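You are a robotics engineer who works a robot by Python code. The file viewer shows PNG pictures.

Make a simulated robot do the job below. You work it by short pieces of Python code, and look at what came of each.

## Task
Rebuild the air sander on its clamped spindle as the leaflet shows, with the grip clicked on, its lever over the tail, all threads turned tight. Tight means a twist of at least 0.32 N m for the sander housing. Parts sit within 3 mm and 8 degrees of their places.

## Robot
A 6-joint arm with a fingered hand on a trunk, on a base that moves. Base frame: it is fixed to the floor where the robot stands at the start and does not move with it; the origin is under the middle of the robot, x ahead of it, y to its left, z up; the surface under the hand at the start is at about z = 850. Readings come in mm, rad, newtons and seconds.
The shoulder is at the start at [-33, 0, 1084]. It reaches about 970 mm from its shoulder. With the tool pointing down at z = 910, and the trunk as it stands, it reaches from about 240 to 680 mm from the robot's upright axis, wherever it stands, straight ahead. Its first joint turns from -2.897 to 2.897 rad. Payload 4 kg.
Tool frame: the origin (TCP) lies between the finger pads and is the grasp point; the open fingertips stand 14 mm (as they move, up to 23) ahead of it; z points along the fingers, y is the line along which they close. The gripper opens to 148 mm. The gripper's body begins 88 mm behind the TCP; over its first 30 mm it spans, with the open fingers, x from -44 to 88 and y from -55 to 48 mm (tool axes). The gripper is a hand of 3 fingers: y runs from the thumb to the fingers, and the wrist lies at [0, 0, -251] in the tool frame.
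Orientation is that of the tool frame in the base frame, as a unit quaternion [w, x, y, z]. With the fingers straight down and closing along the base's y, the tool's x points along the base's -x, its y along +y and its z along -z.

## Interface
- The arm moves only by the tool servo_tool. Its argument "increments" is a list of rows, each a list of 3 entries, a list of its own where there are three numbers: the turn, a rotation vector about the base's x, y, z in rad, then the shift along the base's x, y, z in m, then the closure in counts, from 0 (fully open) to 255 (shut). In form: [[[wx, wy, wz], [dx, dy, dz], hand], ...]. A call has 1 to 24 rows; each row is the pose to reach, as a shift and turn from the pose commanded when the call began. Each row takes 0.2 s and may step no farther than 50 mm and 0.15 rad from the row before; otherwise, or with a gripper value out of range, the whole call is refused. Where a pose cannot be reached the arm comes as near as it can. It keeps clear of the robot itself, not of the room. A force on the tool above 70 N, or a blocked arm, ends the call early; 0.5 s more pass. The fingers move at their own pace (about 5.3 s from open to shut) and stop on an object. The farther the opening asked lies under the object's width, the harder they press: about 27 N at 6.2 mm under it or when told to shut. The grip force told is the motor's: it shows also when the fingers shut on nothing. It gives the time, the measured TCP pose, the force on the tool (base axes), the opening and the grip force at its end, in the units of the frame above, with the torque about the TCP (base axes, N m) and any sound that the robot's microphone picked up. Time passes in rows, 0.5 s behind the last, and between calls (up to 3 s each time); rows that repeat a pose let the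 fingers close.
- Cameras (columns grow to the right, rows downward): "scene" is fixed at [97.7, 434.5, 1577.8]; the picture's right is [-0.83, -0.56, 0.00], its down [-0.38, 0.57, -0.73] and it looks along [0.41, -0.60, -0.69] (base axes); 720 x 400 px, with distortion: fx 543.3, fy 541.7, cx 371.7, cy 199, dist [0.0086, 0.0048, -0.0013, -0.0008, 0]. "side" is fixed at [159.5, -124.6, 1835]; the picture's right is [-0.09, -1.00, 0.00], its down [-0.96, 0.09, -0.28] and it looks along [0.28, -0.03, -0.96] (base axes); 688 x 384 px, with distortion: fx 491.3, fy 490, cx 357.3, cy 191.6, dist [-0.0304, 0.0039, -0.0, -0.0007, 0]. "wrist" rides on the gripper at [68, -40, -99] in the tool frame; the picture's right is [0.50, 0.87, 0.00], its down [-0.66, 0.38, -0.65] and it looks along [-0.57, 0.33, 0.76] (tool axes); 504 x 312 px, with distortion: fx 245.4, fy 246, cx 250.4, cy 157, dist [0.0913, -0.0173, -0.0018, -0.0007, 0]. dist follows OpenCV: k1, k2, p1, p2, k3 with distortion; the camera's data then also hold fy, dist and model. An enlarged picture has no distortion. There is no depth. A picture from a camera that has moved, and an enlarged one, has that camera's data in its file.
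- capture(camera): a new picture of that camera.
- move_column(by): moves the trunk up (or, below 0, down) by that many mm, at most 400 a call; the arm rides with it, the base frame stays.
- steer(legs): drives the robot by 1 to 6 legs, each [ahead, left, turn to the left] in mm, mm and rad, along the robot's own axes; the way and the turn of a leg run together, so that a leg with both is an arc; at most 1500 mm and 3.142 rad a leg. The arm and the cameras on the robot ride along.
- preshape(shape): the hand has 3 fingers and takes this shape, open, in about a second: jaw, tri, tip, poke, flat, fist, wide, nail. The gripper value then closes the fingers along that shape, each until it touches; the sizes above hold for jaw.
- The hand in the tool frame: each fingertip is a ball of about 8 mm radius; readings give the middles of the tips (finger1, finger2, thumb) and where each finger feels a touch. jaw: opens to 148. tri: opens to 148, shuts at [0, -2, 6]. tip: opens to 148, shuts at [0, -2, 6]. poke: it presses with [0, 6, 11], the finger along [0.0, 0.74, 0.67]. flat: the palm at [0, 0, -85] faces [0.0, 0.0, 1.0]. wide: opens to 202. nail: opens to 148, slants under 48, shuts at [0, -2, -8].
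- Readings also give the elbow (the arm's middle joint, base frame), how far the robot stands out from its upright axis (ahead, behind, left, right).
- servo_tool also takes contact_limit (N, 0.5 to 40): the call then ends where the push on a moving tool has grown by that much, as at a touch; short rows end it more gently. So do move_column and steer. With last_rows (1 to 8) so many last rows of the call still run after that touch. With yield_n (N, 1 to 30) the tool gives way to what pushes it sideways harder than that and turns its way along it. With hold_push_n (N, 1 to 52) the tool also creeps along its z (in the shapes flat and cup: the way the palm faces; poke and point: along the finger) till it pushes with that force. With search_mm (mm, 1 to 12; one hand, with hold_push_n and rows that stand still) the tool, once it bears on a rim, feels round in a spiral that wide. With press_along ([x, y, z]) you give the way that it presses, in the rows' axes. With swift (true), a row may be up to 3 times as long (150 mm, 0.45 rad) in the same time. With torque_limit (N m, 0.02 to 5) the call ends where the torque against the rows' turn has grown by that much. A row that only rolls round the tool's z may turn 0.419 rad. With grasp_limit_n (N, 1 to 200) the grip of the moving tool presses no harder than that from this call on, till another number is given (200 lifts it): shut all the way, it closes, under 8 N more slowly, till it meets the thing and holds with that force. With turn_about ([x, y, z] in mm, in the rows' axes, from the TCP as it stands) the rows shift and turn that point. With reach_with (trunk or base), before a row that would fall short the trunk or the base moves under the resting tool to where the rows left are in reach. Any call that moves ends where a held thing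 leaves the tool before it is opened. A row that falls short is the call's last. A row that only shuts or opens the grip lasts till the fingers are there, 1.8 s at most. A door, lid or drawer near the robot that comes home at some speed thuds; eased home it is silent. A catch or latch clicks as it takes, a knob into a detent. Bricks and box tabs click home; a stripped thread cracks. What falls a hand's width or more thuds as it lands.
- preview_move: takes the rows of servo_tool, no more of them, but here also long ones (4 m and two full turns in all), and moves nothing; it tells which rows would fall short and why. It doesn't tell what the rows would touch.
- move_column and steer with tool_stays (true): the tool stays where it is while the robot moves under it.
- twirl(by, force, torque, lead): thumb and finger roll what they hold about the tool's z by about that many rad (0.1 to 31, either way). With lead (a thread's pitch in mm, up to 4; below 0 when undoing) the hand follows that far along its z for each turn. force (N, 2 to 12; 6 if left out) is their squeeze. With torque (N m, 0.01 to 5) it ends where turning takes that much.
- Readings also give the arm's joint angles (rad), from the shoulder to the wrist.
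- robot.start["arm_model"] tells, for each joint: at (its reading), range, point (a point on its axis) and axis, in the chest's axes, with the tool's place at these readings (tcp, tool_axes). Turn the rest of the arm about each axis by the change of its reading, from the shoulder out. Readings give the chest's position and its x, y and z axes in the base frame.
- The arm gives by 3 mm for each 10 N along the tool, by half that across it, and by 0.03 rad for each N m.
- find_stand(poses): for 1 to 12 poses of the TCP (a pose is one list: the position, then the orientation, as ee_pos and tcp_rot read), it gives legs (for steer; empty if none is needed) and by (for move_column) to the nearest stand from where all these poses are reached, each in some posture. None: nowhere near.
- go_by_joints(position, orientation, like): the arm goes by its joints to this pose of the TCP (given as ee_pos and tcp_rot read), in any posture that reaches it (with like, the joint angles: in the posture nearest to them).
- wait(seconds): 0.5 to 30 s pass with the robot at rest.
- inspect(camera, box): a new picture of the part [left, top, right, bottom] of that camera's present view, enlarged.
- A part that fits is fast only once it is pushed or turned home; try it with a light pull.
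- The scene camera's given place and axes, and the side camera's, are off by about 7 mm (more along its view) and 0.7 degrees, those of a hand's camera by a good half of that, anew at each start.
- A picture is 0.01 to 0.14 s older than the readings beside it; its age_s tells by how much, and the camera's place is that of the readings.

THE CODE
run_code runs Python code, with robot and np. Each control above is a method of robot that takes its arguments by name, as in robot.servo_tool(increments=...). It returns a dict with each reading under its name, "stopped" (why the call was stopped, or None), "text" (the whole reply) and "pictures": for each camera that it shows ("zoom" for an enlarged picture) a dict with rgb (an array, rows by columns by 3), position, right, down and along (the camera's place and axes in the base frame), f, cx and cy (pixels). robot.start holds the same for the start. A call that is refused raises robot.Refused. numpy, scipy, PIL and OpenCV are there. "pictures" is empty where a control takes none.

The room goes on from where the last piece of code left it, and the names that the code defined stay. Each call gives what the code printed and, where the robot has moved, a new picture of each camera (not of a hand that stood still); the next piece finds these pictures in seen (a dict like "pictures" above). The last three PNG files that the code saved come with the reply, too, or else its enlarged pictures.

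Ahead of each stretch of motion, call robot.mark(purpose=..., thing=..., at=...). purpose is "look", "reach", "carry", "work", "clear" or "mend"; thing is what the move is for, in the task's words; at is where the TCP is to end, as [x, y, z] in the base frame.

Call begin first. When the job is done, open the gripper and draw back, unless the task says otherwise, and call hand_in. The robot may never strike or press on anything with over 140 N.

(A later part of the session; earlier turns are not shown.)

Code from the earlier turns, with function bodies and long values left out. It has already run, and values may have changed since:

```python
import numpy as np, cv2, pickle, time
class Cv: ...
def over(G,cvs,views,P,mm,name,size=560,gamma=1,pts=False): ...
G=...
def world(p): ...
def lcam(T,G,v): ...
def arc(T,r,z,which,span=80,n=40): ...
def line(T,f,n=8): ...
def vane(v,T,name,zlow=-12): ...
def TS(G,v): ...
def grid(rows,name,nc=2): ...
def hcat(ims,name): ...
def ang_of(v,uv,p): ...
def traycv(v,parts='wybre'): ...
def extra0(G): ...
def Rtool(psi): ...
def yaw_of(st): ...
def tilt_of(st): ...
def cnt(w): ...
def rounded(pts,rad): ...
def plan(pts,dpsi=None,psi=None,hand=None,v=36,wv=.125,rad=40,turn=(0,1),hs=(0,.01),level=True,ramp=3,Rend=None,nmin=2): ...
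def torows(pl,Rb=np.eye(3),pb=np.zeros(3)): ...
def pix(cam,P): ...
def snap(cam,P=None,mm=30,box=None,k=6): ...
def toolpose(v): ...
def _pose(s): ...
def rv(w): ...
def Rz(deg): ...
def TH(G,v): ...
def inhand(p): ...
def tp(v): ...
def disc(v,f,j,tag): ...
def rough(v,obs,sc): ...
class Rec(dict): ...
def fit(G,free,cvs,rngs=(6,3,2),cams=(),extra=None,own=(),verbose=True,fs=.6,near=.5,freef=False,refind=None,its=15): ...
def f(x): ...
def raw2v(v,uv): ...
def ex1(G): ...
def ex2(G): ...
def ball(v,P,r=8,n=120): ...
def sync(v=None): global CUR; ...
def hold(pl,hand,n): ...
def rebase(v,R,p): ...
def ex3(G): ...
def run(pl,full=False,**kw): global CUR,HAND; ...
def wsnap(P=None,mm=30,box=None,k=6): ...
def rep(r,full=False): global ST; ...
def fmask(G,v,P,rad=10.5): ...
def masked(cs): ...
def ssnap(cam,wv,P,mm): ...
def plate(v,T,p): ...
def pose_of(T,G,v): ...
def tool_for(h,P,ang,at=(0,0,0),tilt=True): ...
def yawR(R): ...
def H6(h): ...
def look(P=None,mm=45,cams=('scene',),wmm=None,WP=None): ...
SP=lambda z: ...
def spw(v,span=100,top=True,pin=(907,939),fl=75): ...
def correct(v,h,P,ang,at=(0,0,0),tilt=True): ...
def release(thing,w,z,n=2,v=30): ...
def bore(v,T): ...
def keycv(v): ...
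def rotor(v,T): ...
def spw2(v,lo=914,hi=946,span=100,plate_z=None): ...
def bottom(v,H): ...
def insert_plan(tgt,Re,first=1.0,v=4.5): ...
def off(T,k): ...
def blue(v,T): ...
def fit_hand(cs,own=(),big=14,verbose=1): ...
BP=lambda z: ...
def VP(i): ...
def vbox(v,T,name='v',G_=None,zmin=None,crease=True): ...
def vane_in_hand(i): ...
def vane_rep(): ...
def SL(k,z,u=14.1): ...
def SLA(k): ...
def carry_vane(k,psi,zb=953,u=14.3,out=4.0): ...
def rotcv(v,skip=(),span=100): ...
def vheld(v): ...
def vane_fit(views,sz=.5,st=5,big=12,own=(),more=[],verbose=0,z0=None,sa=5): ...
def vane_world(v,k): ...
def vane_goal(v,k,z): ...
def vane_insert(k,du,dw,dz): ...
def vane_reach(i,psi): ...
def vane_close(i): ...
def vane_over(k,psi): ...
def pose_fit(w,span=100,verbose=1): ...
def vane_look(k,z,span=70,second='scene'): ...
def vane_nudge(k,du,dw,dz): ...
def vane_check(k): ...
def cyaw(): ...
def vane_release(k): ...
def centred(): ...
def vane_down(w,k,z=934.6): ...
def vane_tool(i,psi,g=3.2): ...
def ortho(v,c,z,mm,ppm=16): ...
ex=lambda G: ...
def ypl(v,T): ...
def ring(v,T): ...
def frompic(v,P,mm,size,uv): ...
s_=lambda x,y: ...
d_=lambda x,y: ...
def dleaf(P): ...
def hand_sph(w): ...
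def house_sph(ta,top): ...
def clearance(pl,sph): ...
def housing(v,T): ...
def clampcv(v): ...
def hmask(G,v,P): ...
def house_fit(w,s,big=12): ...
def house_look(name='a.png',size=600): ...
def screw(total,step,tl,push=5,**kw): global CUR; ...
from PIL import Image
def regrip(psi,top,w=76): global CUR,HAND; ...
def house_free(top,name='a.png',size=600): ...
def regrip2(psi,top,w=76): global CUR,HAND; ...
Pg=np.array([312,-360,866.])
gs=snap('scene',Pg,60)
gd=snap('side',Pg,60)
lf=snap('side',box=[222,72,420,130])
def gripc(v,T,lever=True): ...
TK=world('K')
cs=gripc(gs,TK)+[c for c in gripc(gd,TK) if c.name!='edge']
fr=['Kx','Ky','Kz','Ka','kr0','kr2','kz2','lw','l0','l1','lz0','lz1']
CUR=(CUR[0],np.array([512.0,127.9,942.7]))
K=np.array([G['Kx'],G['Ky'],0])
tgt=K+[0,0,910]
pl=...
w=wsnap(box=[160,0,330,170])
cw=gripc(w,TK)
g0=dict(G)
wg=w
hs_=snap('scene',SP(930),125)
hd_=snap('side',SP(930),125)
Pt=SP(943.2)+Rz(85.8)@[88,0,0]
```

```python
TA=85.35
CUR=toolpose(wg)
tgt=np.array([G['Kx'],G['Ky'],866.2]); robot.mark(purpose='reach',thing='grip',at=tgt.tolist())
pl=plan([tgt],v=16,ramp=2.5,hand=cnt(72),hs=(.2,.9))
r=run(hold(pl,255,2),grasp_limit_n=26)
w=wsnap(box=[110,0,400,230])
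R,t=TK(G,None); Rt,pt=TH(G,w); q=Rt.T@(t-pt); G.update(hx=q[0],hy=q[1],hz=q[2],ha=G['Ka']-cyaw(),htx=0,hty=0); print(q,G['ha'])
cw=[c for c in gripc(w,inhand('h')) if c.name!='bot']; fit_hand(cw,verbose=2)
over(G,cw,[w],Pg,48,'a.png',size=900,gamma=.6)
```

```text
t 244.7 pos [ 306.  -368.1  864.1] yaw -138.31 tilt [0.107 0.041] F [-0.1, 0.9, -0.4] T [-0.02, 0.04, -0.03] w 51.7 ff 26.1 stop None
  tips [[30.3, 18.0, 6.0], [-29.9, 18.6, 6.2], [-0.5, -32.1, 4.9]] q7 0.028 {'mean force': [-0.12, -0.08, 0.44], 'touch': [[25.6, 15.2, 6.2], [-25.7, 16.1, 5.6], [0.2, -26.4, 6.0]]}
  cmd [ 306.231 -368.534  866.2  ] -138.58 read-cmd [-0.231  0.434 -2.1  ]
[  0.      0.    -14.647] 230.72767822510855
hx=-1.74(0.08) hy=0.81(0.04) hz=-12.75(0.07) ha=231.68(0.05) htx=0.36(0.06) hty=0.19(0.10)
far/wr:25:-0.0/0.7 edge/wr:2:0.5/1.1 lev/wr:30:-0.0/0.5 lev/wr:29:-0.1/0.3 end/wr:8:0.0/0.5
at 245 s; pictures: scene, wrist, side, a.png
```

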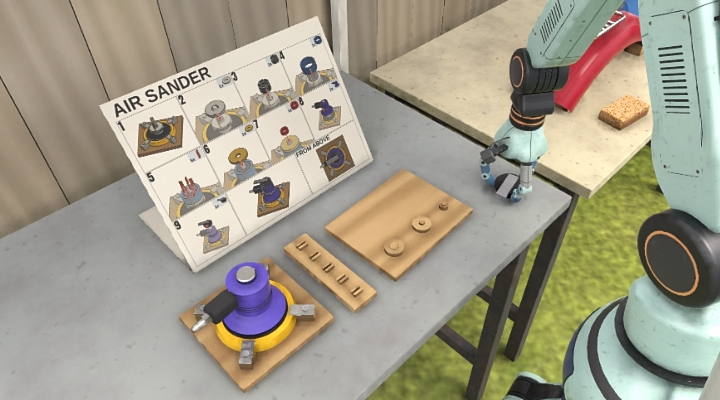

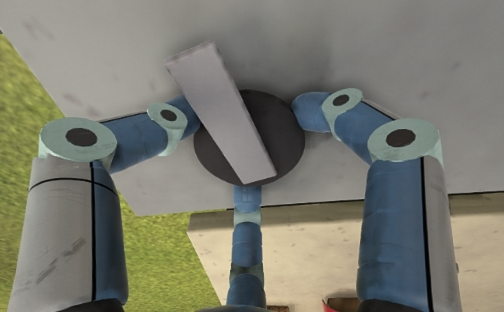

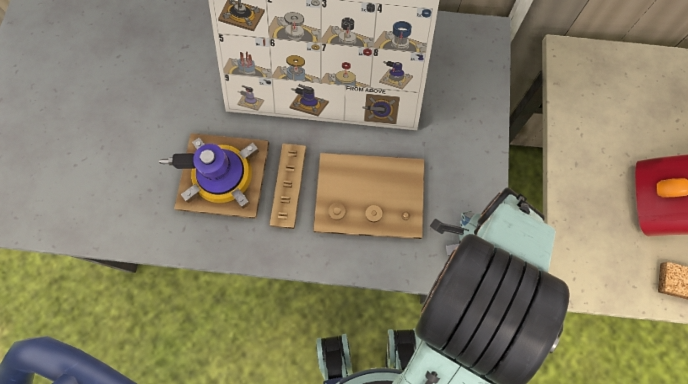

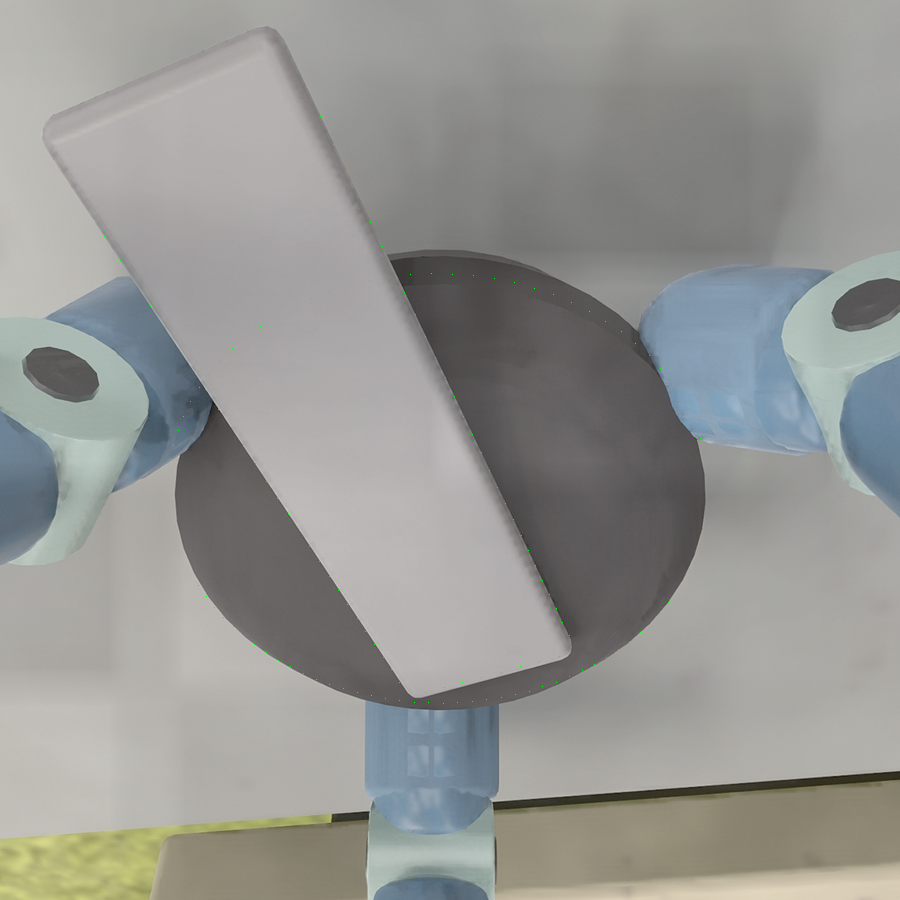

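```python
G.update(hx=0,hy=1.5,hz=-13,ha=231,htx=0,hty=0)
fit(G,['hx','hy','hz','ha'],cw,rngs=(16,10,5),fs=1,verbose=2)
Re,p=tool_for('h',SP(979),TA-1.0); print(p,yawR(Re))
p0=CUR[1]
pl=plan([[p0[0],p0[1],935],[p[0]-45,p[1]-110,1015],[p[0],p[1],1015],p],psi=yawR(Re),v=38,rad=35,turn=(.1,.8))
print(len(pl),clearance(pl,hand_sph(56)).min())
robot.mark(purpose='carry',thing='grip',at=[p[0],p[1],972.])
r=run(pl)
```

```text
hx=-0.59(0.06) hy=1.65(0.05) hz=-13.62(0.08) ha=231.68(0.03)
far/wr:29:1.2/1.5 edge/wr:7:1.3/1.3 lev/wr:30:0.6/0.6 lev/wr:30:0.4/0.5 end/wr:8:0.1/0.2
[510.758 129.877 992.615] -147.3263993875306
20 146.0
t 249.2 pos [511.9 129.6 993.3] yaw -147.01 tilt [0.33  0.098] F [0.4, 0.1, -0.8] T [-0.05, -0.01, 0.02] w 51.7 ff 25.8 stop None
  tips [[30.3, 18.0, 6.0], [-29.9, 18.6, 6.2], [-0.5, -32.1, 4.9]] q7 1.559 {'touch': [[26.5, 16.2, 6.4], [-25.5, 16.4, 5.4], [-0.3, -27.5, 6.0]]}
  cmd [510.758 129.877 992.615] -147.33 read-cmd [ 1.142 -0.277  0.685]
at 249 s; pictures: scene, wrist, side
```

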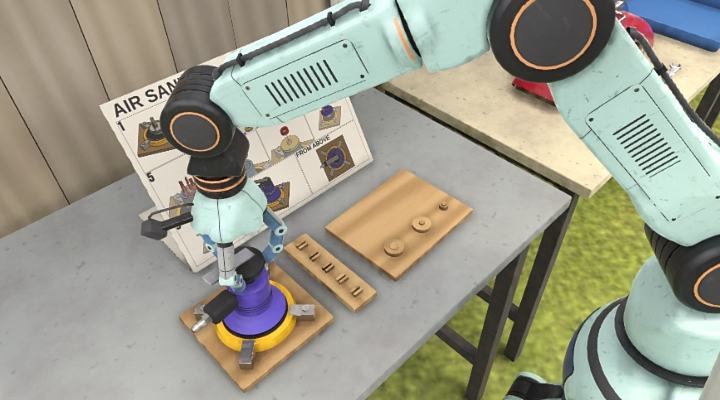

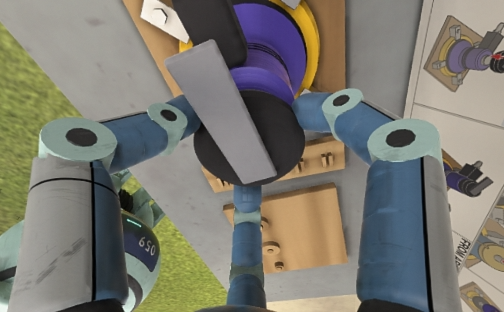

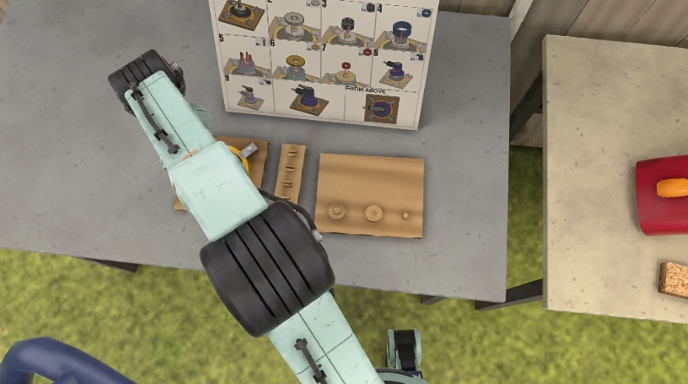

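```python
wq=w; cwq=cw
w=wsnap(box=[110,0,400,230]); s=ssnap('scene',w,[SP(1000),SP(950)],80)
cw=gripc(w,inhand('h')); cs2=gripc(s,inhand('h'))
over(G,cw,[w],SP(980),52,'a.png',size=1000,gamma=.6)
over(G,cs2,[s],SP(980)+[0,10,0],52,'b.png',size=1000,gamma=.6)
```

```text
at 249 s; pictures: a.png, b.png
```

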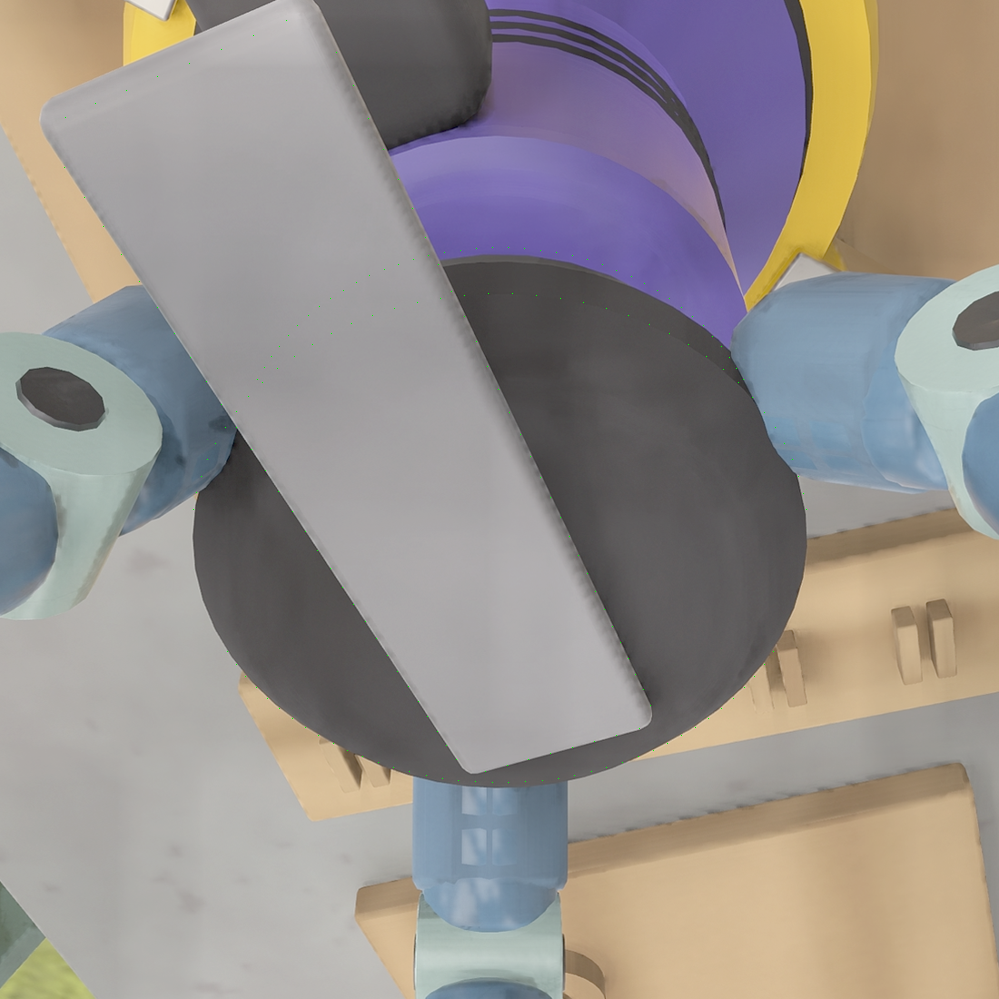

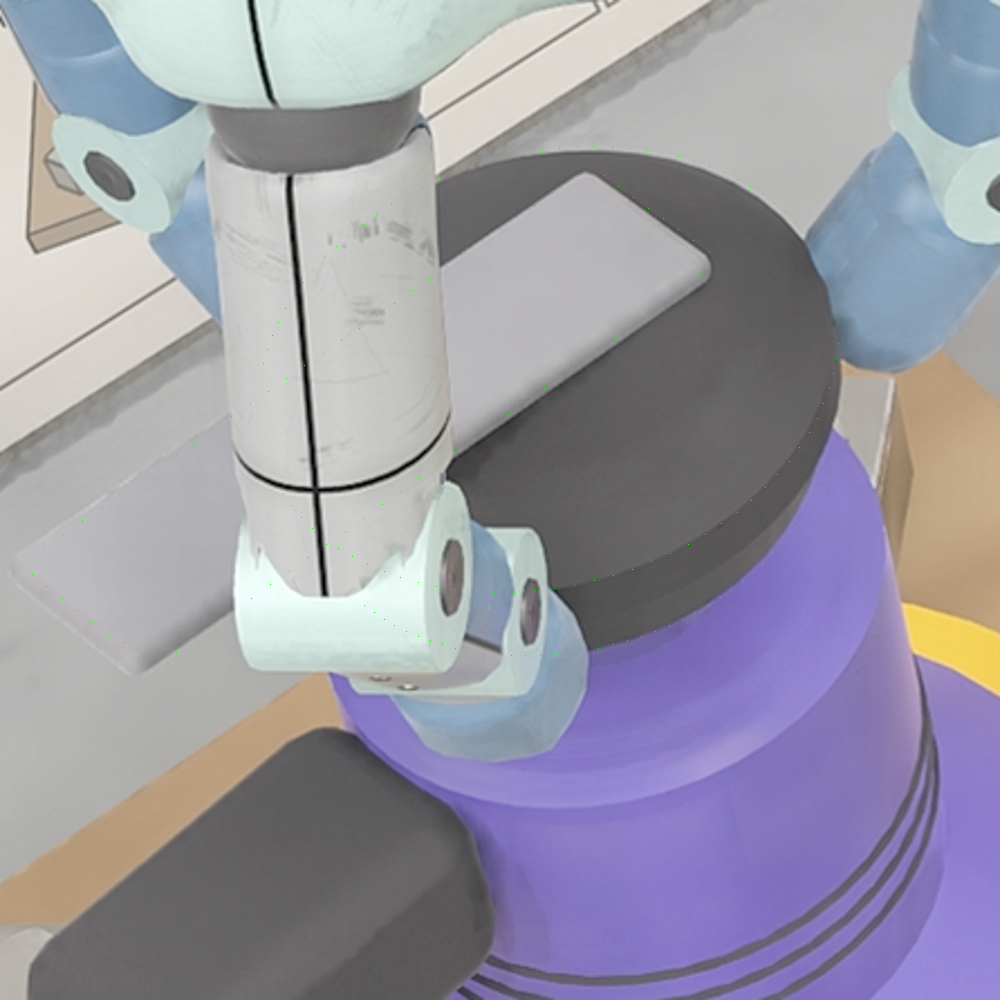

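```python
from matplotlib.path import Path as _P
```

```text
Traceback (most recent call last):
  File "code115", line 1, in <module>
    from matplotlib.path import Path as _P
ModuleNotFoundError: No module named 'matplotlib'
at 249 s; pictures: none, as the robot has not moved
```

```python
def polymask(v,P0,mm,size,polys,base=None):
    Ps=[np.array([frompic(v,P0,mm,size,uv) for uv in p],np.float32) for p in polys]
    def m(G,v_,P):
        uv=v.proj(P); ok=np.array([all(cv2.pointPolygonTest(p,(float(a),float(b)),False)<0 for p in Ps) for a,b in uv])
        return ok&base(G,v_,P) if base else ok
    return m
G.update(kr1=30.1,kz1=6.5,Ux=SP(0)[0],Uy=SP(0)[1],Uz=956.15,Ua=0)
TU=world('U'); Th=inhand('h')
def gc(v,T,far=85):
    o=gripc(v,T); m=o[0].mask; o[1]=Cv(v,arc(T,'kr2','kz2','far',far,60),name='far',mask=m); return o
thumb=[[(190,90),(455,90),(465,470),(560,515),(605,640),(590,760),(400,790),(320,700),(220,690)],[(790,150),(1000,150),(1000,385),(825,385),(800,280)]]
Ps=SP(980)+[0,10,0]
cs2=gc(s,Th,70)+[Cv(s,arc(Th,'kr1','kz1','near',65),name='mid',thr=.8)]
hs2=[c for c in housing(s,TU) if c.name in('topN',)]
for c in cs2+hs2: c.mask=polymask(s,Ps,52,1000,thumb+([[(0,560),(235,400),(240,630),(135,690)]] if c.name not in('lev','end') else []))
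cw=gc(w,Th,95)
occ=[[(20,110),(300,-30),(470,290),(230,440),(195,500),(0,640)],[(720,330),(800,260),(1000,260),(1000,520),(790,490)]]
tailp=[[(100,-300),(505,-300),(505,125),(400,160),(150,100)]]
for c in cw:
    if c.name in('bot','edge','far'): c.mask=polymask(w,SP(980),52,1000,occ+([[(600,200),(900,200),(900,500),(600,500)]] if c.name=='bot' else []))
    else: c.mask=None
hw=[c for c in housing(w,TU) if c.name in('topN','skirt','hs')]+[Cv(w,arc(TS,'rb','zb','near',120,120),name='blk',thr=12)]
for c in hw: c.mask=polymask(w,SP(980),52,1000,occ+tailp+[[(200,420),(440,245),(640,270),(760,330),(820,540),(500,800)]])
for c in cw+cs2+cs:
    if c.name in('end',): c.w=.2
    if c.name=='lev': c.w=.4
w.sig=np.array([.002,.002,.004,1.5,1.5,1.5])
fit(G,[],hw,own=[w],rngs=(14,8,4),fs=1,verbose=2)
sh=['kr0','kr1','kz1','kr2','kz2','lw','l0','l1','lz0','lz1']; g0=dict(G)
ex=lambda G:[(G[k]-g0[k])/1. for k in sh]+[G['htx']/.7,G['hty']/.7]
cwg=[c for c in gc(wg,TK) if c.name!='bot']
for c in cwg: c.w={'end':.2,'lev':.4}.get(c.name,1)
fit(G,H6('h')+sh+['Kx','Ky','Kz','Ka'],cw+cs2+hw+hs2+cs+cwg,own=[w,wg],rngs=(9,6,4,3),fs=1,verbose=2,extra=ex)
print('grip',pose_of(Th,G,w)-np.r_[SP(0),0,0,0])
over(G,cw+hw,[w],SP(980),52,'a.png',size=1000,gamma=.6,pts=True)
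over(G,cs2+hs2,[s],Ps,52,'b.png',size=1000,gamma=.6,pts=True)
```

```text
own [ 4.522  0.602  0.005  0.531  0.059 -1.192] tool [ 511.289  129.936  991.423 -147.326    0.259    0.035]
topN/wr:17:-0.0/0.2 skirt/wr:30:-1.1/1.1 hs/wr:12:-0.2/0.3 blk/wr:52:0.3/0.5
hx=-0.23(0.07) hy=1.79(0.04) hz=-15.17(0.20) ha=231.46(0.11) htx=0.03(0.10) hty=-0.24(0.09) kr0=26.40(0.11) kr1=30.90(0.37) kz1=5.71(0.53) kr2=29.62(0.03) kz2=14.44(0.20) lw=10.19(0.03) l0=-16.56(0.23) l1=56.42(0.16) lz0=24.22(0.27) lz1=30.25(0.34) Kx=306.26(0.06) Ky=-368.53(0.10) Kz=850.40(0.21) Ka=92.33(0.16)
 own [ 2.893  2.846 -0.214  0.701  0.585  0.049] tool [ 511.459  130.462  992.665 -147.339    0.166    0.163]
 own [ 0.457  0.885 -3.134 -0.265 -0.708  0.55 ] tool [ 305.948 -369.262  910.55  -138.18     0.026    0.051]
bot/wr:10:0.3/0.3 far/wr:46:0.1/0.2 edge/wr:13:-0.2/0.2 lev/wr:30:0.4/0.4 lev/wr:30:0.2/0.2 end/wr:8:1.8/1.8 bot/sc:21:-0.1/0.2 far/sc:33:0.0/0.1 edge/sc:18:0.0/0.1 lev/sc:17:2.7/2.7 lev/sc:15:0.8/0.8 end/sc:8:-0.2/0.2 mid/sc:14:-0.0/0.7 topN/wr:18:0.1/0.3 skirt/wr:30:-1.1/1.1 hs/wr:12:-0.2/0.3 blk/wr:49:0.4/0.5 topN/sc:31:0.4/0.5 bot/sc:20:-0.2/0.3 far/sc:32:0.2/0.3 edge/sc:26:0.1/0.2 lev/sc:30:0.2/0.2 lev/sc:30:-0.2/0.2 end/sc:8:1.1/1.1 end/sc:8:0.9/0.9 bot/si:14:-2.3/2.3 far/si:40:-0.1/0.1 lev/si:30:-0.5/0.5 lev/si:30:-0.0/0.1 end/si:8:-0.4/0.4 end/si:8:-0.1/0.5 far/wr:60:0.0/0.1 edge/wr:21:-0.0/0.2 lev/wr:30:-0.5/0.5 lev/wr:30:-0.6/0.6 end/wr:8:-0.3/0.3 end/wr:7:0.0/0.2
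grip [  0.442   0.313 977.491  84.119   0.01    0.343]
at 249 s; pictures: a.png, b.png
```

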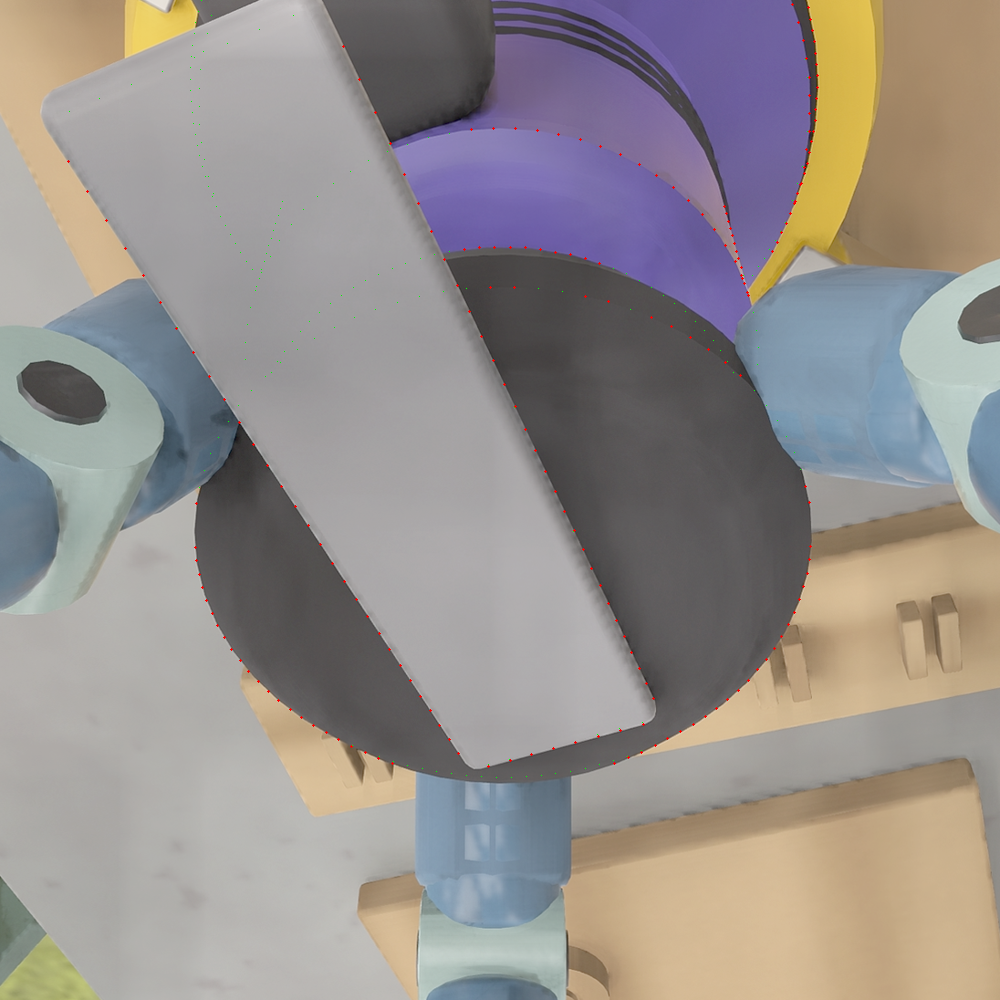

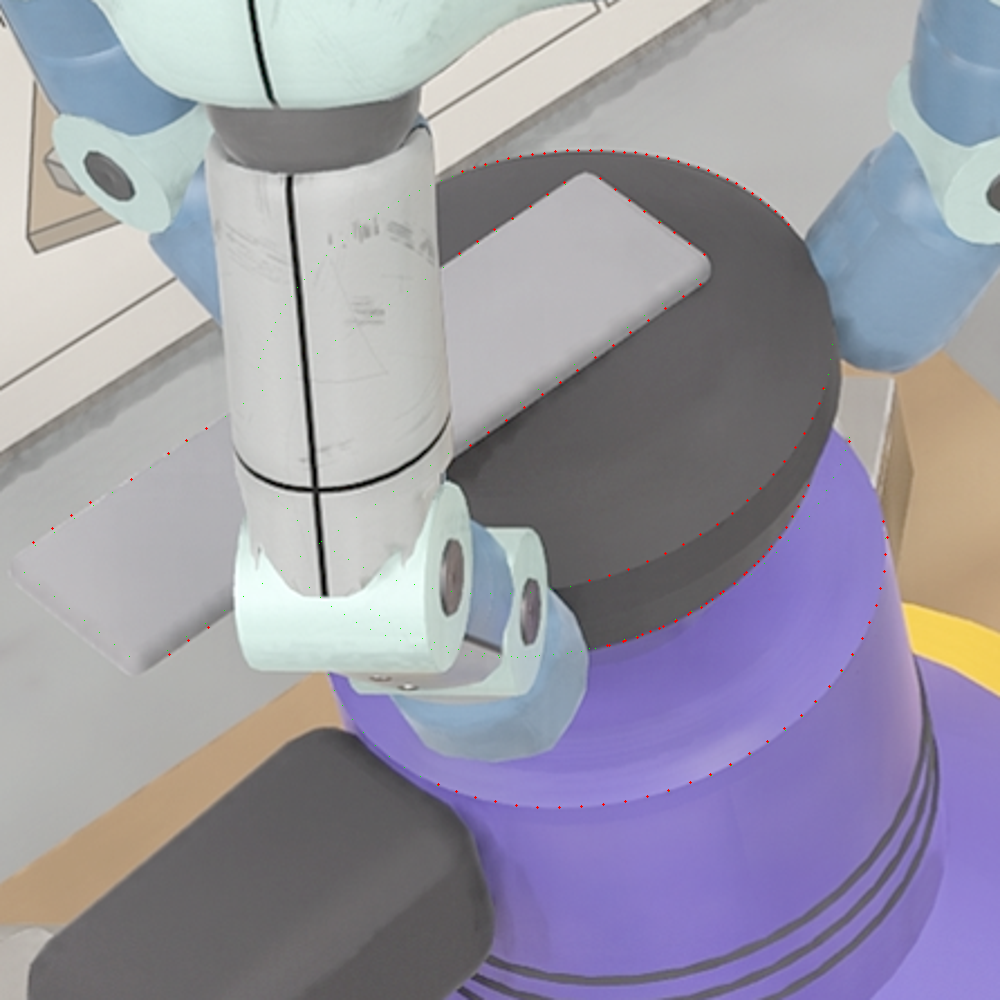

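```python
Re,p=correct(w,'h',SP(958.5),84.5)
print(p-CUR[1])
robot.mark(purpose='carry',thing='grip',at=p.tolist())
r=run(insert_plan(p,Re,first=3,v=3.2),contact_limit=6); print(r['text'])
print('grip bottom',r['ee_pos'][2]+G['hz'])
```

```text
[ -0.542  -0.319 -18.999]
t 250.9 pos [510.7 130.7 974.3] yaw -146.90 tilt [ 0.24  -0.407] F [0.7, 0.3, 2.8] T [0.04, 0.05, 0.02] w 51.7 ff 25.6 stop None
  tips [[29.9, 18.4, 5.1], [-29.1, 17.4, 4.9], [-0.5, -32.1, 4.9]] q7 1.56 {'touch': [[26.8, 16.0, 5.4], [-25.2, 15.5, 4.0], [-0.8, -27.1, 4.5]]}
  cmd [510.217 129.559 973.617] -146.94 read-cmd [0.483 1.141 0.683]
time: 250.9
ee_pos: [510.7, 130.7, 974.3]
tcp_rot: [-0.001, 0.959, 0.285, 0.004]
force: [0.7, 0.3, 2.8]
wrist_torque: [0.04, 0.05, 0.02]
grip_width: 51.7
finger_force: 25.6
shape: jaw
fingertips: [[29.9, 18.4, 5.1], [-29.1, 17.4, 4.9], [-0.5, -32.1, 4.9]]
touch: [[26.8, 16.0, 5.4], [-25.2, 15.5, 4.0], [-0.8, -27.1, 4.5]]
joint angles: [-0.531, 0.515, 0.0, 1.414, -0.094, 1.065, 1.56]
elbow: [237.1, -43.2, 1356.8]
joints allow a turn about the tool's z of: [1.396, -4.538]
trunk travel left (down, up): [-236.0, 80.0]
robot x, y, heading: [34.0, -152.3, 0.0]
stands out: [548.0, 299.0, 380.0, 260.0]
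chest position: [-28.3, -151.6, 1089.5]
chest axes: [[0.9867, 0.0, -0.1625], [0.0, 1.0, 0.0001], [0.1625, -0.0001, 0.9867]]
grip bottom 959.1339393505583
at 251 s; pictures: scene, wrist, side
```

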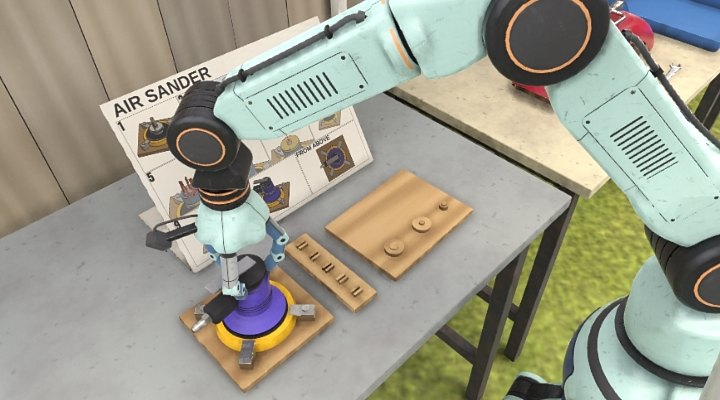

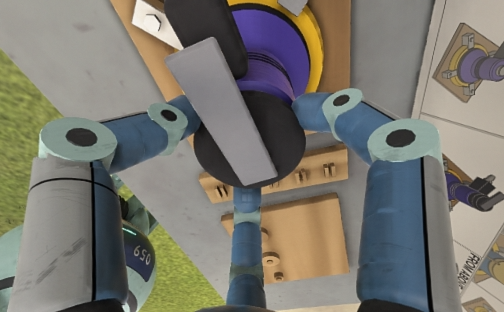

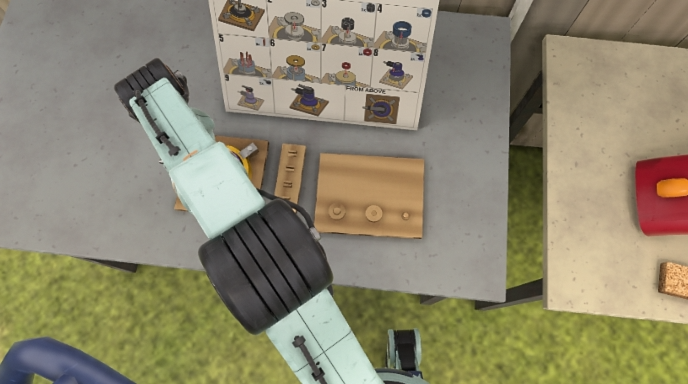

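```python
sP0=snap('scene',[SP(985),SP(945)],75)
robot.mark(purpose='work',thing='grip',at=(CUR[1]-[0,0,1]).tolist())
Rk,pk=CUR
r=run(hold([],255,7),hold_push_n=18); print(r['text'])
sP1=snap('scene',[SP(985),SP(945)],75)
over(G,[],[sP0,sP1],SP(965)+[0,10,0],52,'a.png',size=750,gamma=.6)
```

```text
t 252.5 pos [511.5 131.4 965.9] yaw -147.01 tilt [ 0.382 -0.484] F [0.5, 0.2, 18.3] T [-0.04, 0.09, -0.06] w 50.4 ff 25.9 stop None
  tips [[28.2, 17.1, 5.5], [-28.1, 14.3, 4.5], [0.1, -29.2, 5.0]] q7 1.564 {'mean force': [-0.38, 0.34, 10.81], 'touch': [[23.5, 15.5, 4.1], [-24.3, 14.2, 4.2], [-0.1, -24.6, 3.6]], 'heard': 'snap'}
  (CUR from reading)
  cmd [511.5 131.4 965.9] -147.01 read-cmd [0. 0. 0.]
time: 252.5
ee_pos: [511.5, 131.4, 965.9]
tcp_rot: [-0.002, 0.959, 0.284, 0.005]
force: [0.5, 0.2, 18.3]
mean force: [-0.38, 0.34, 10.81]
wrist_torque: [-0.04, 0.09, -0.06]
grip_width: 50.4
finger_force: 25.9
shape: jaw
fingertips: [[28.2, 17.1, 5.5], [-28.1, 14.3, 4.5], [0.1, -29.2, 5.0]]
touch: [[23.5, 15.5, 4.1], [-24.3, 14.2, 4.2], [-0.1, -24.6, 3.6]]
joint angles: [-0.529, 0.525, 0.0, 1.421, -0.094, 1.047, 1.564]
elbow: [238.6, -43.6, 1353.1]
joints allow a turn about the tool's z of: [1.396, -4.538]
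trunk travel left (down, up): [-236.0, 80.0]
robot x, y, heading: [34.0, -152.3, 0.0]
stands out: [547.0, 299.0, 380.0, 260.0]
chest position: [-28.2, -151.5, 1089.5]
chest axes: [[0.9868, 0.0001, -0.1617], [0.0, 1.0, 0.0005], [0.1617, -0.0005, 0.9868]]
heard: snap
at 253 s; pictures: scene, wrist, side, a.png
```

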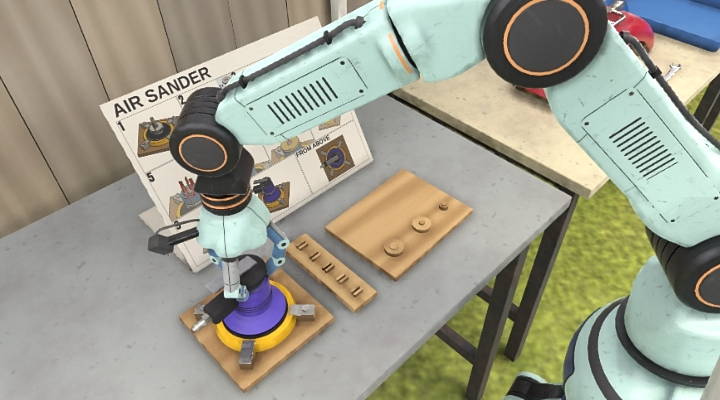

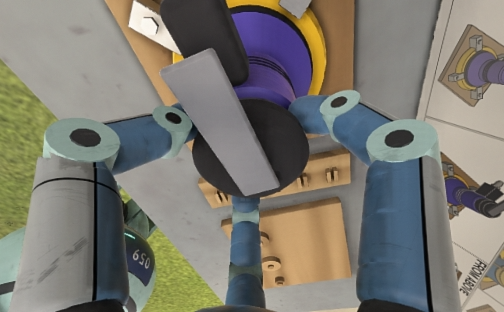

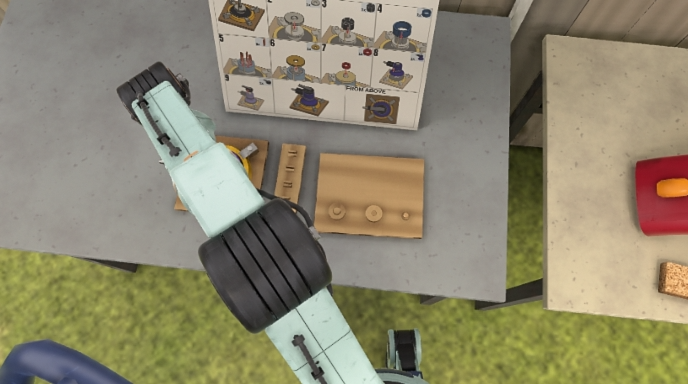

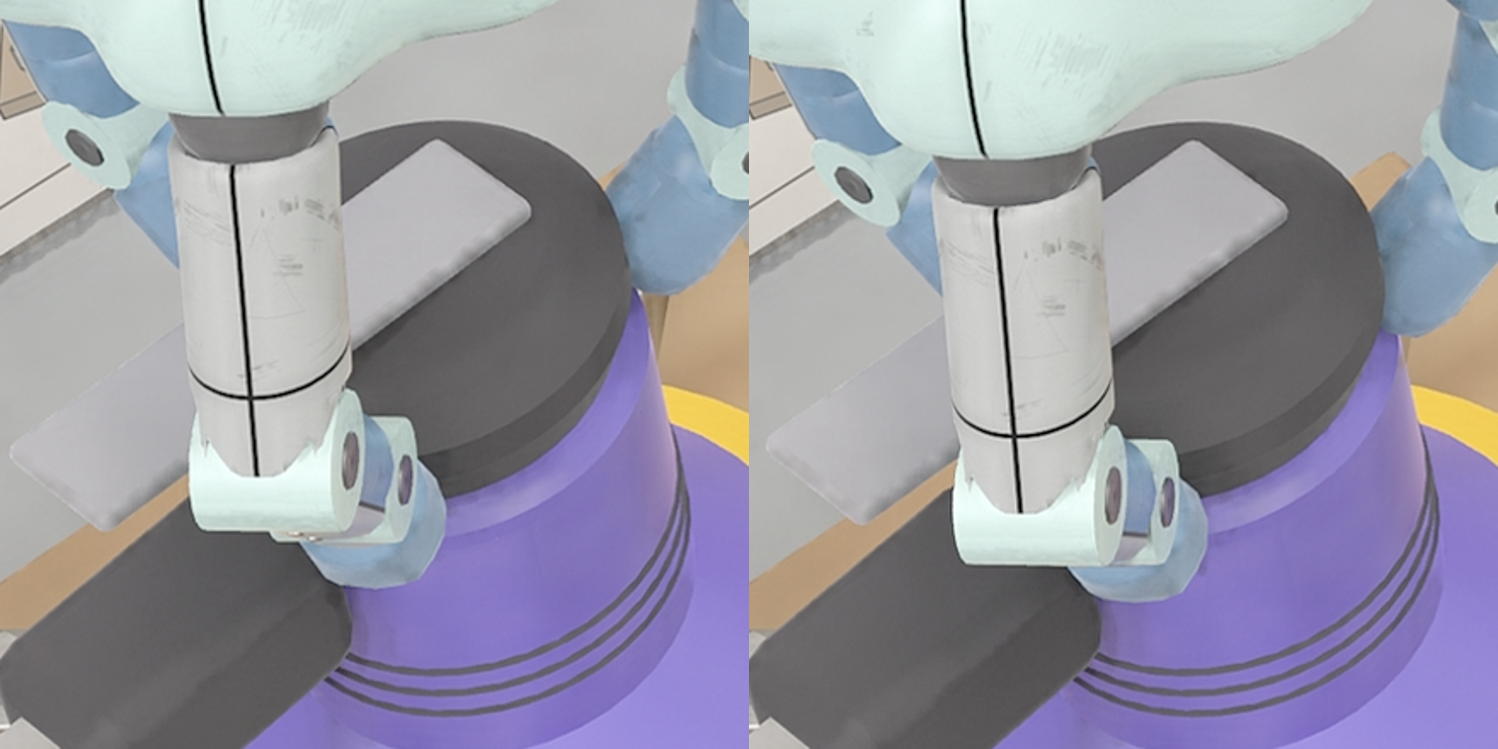

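```python
robot.mark(purpose='work',thing='grip',at=(CUR[1]+[0,0,2]).tolist())
I3=np.eye(3)
r=run([(I3,np.array([0,0,z]),255) for z in (2.5,5,6.5,7.3,7.3,7.3)]); print(r['text'])
sP2=snap('scene',[SP(985),SP(945)],75)
over(G,[],[sP1,sP2],SP(965)+[0,10,0],52,'a.png',size=750,gamma=.6)
```

```text
t 253.8 pos [511.6 131.3 966.4] yaw -147.01 tilt [ 0.13  -0.439] F [-0.6, 0.0, 0.4] T [-0.03, 0.0, -0.06] w 50.6 ff 26.1 stop None
  tips [[28.2, 17.1, 5.5], [-28.8, 15.3, 4.7], [0.1, -29.2, 5.0]] q7 1.564 {'mean force': [0.71, 0.25, 0.76], 'touch': [[24.1, 15.2, 3.9], [-24.7, 14.7, 3.7], [-0.3, -25.5, 3.0]]}
  cmd [511.5 131.4 973.2] -147.01 read-cmd [ 0.1 -0.1 -6.8]
time: 253.8
ee_pos: [511.6, 131.3, 966.4]
tcp_rot: [0.0, 0.959, 0.284, 0.004]
force: [-0.6, 0.0, 0.4]
mean force: [0.71, 0.25, 0.76]
wrist_torque: [-0.03, 0.0, -0.06]
grip_width: 50.6
finger_force: 26.1
shape: jaw
fingertips: [[28.2, 17.1, 5.5], [-28.8, 15.3, 4.7], [0.1, -29.2, 5.0]]
touch: [[24.1, 15.2, 3.9], [-24.7, 14.7, 3.7], [-0.3, -25.5, 3.0]]
joint angles: [-0.531, 0.524, 0.0, 1.421, -0.096, 1.052, 1.564]
elbow: [239.5, -39.2, 1354.2]
joints allow a turn about the tool's z of: [1.396, -4.538]
trunk travel left (down, up): [-236.0, 80.0]
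robot x, y, heading: [34.0, -152.3, 0.0]
stands out: [548.0, 298.0, 380.0, 260.0]
chest position: [-27.0, -150.5, 1089.0]
chest axes: [[0.9867, 0.0, -0.1627], [0.0, 1.0, 0.0], [0.1627, 0.0, 0.9867]]
at 254 s; pictures: scene, wrist, side, a.png
```

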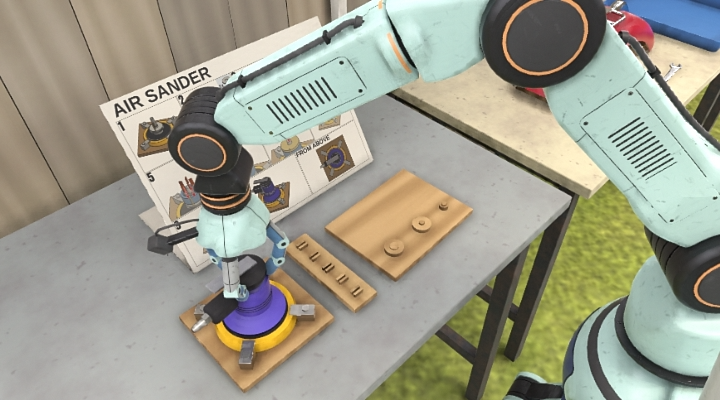

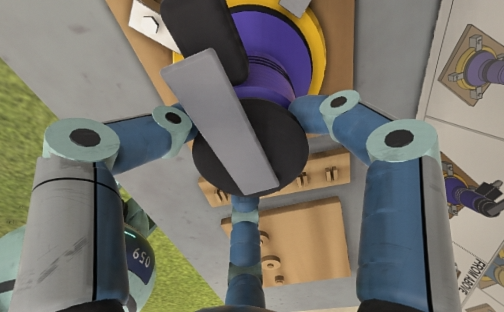

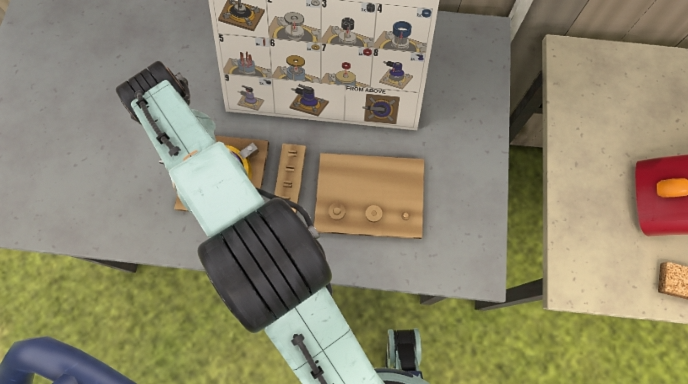

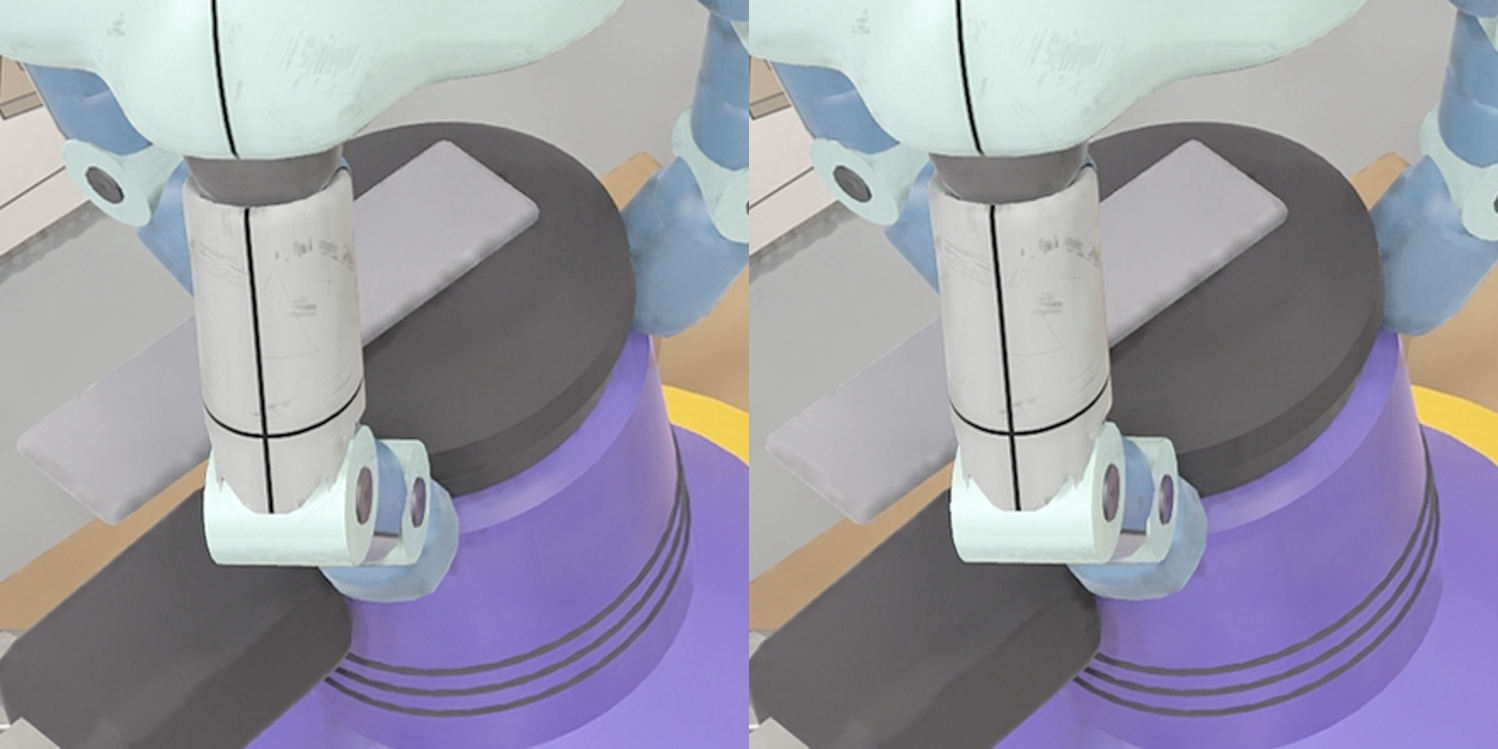

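```python
CUR=(CUR[0],np.array([511.3,131.3,966.3]))
robot.mark(purpose='work',thing='grip',at=(CUR[1]+[0,0,1]).tolist())
r=run([(I3,np.array([0,0,z]),255) for z in (1,2,2,2)]); print(r['text'])
sP3=snap('scene',[SP(985),SP(945)],75)
over(G,[],[sP2,sP3],SP(965)+[0,10,0],52,'a.png',size=750,gamma=.6)
```

```text
t 254.7 pos [511.9 131.3 967.2] yaw -147.01 tilt [ 0.13  -0.439] F [-0.9, 0.6, -3.1] T [-0.01, 0.0, -0.03] w 50.6 ff 25.7 stop None
  tips [[28.2, 17.1, 5.5], [-28.3, 15.2, 5.0], [0.1, -29.2, 5.0]] q7 1.564 {'mean force': [-0.07, 0.35, -2.59], 'touch': [[23.9, 15.2, 3.6], [-24.7, 14.0, 4.3], [0.0, -24.5, 3.7]]}
  cmd [511.3 131.3 968.3] -147.01 read-cmd [ 0.6  0.  -1.1]
time: 254.7
ee_pos: [511.9, 131.3, 967.2]
tcp_rot: [0.0, 0.959, 0.284, 0.004]
force: [-0.9, 0.6, -3.1]
mean force: [-0.07, 0.35, -2.59]
wrist_torque: [-0.01, 0.0, -0.03]
grip_width: 50.6
finger_force: 25.7
shape: jaw
fingertips: [[28.2, 17.1, 5.5], [-28.3, 15.2, 5.0], [0.1, -29.2, 5.0]]
touch: [[23.9, 15.2, 3.6], [-24.7, 14.0, 4.3], [0.0, -24.5, 3.7]]
joint angles: [-0.531, 0.524, 0.0, 1.421, -0.096, 1.052, 1.564]
elbow: [236.5, -40.9, 1353.3]
joints allow a turn about the tool's z of: [1.396, -4.538]
trunk travel left (down, up): [-236.0, 80.0]
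robot x, y, heading: [34.0, -152.3, 0.0]
stands out: [548.0, 298.0, 380.0, 260.0]
chest position: [-26.9, -150.4, 1089.0]
chest axes: [[0.9867, 0.0, -0.1628], [0.0, 1.0, -0.0001], [0.1628, 0.0001, 0.9867]]
at 255 s; pictures: scene, wrist, side, a.png
```

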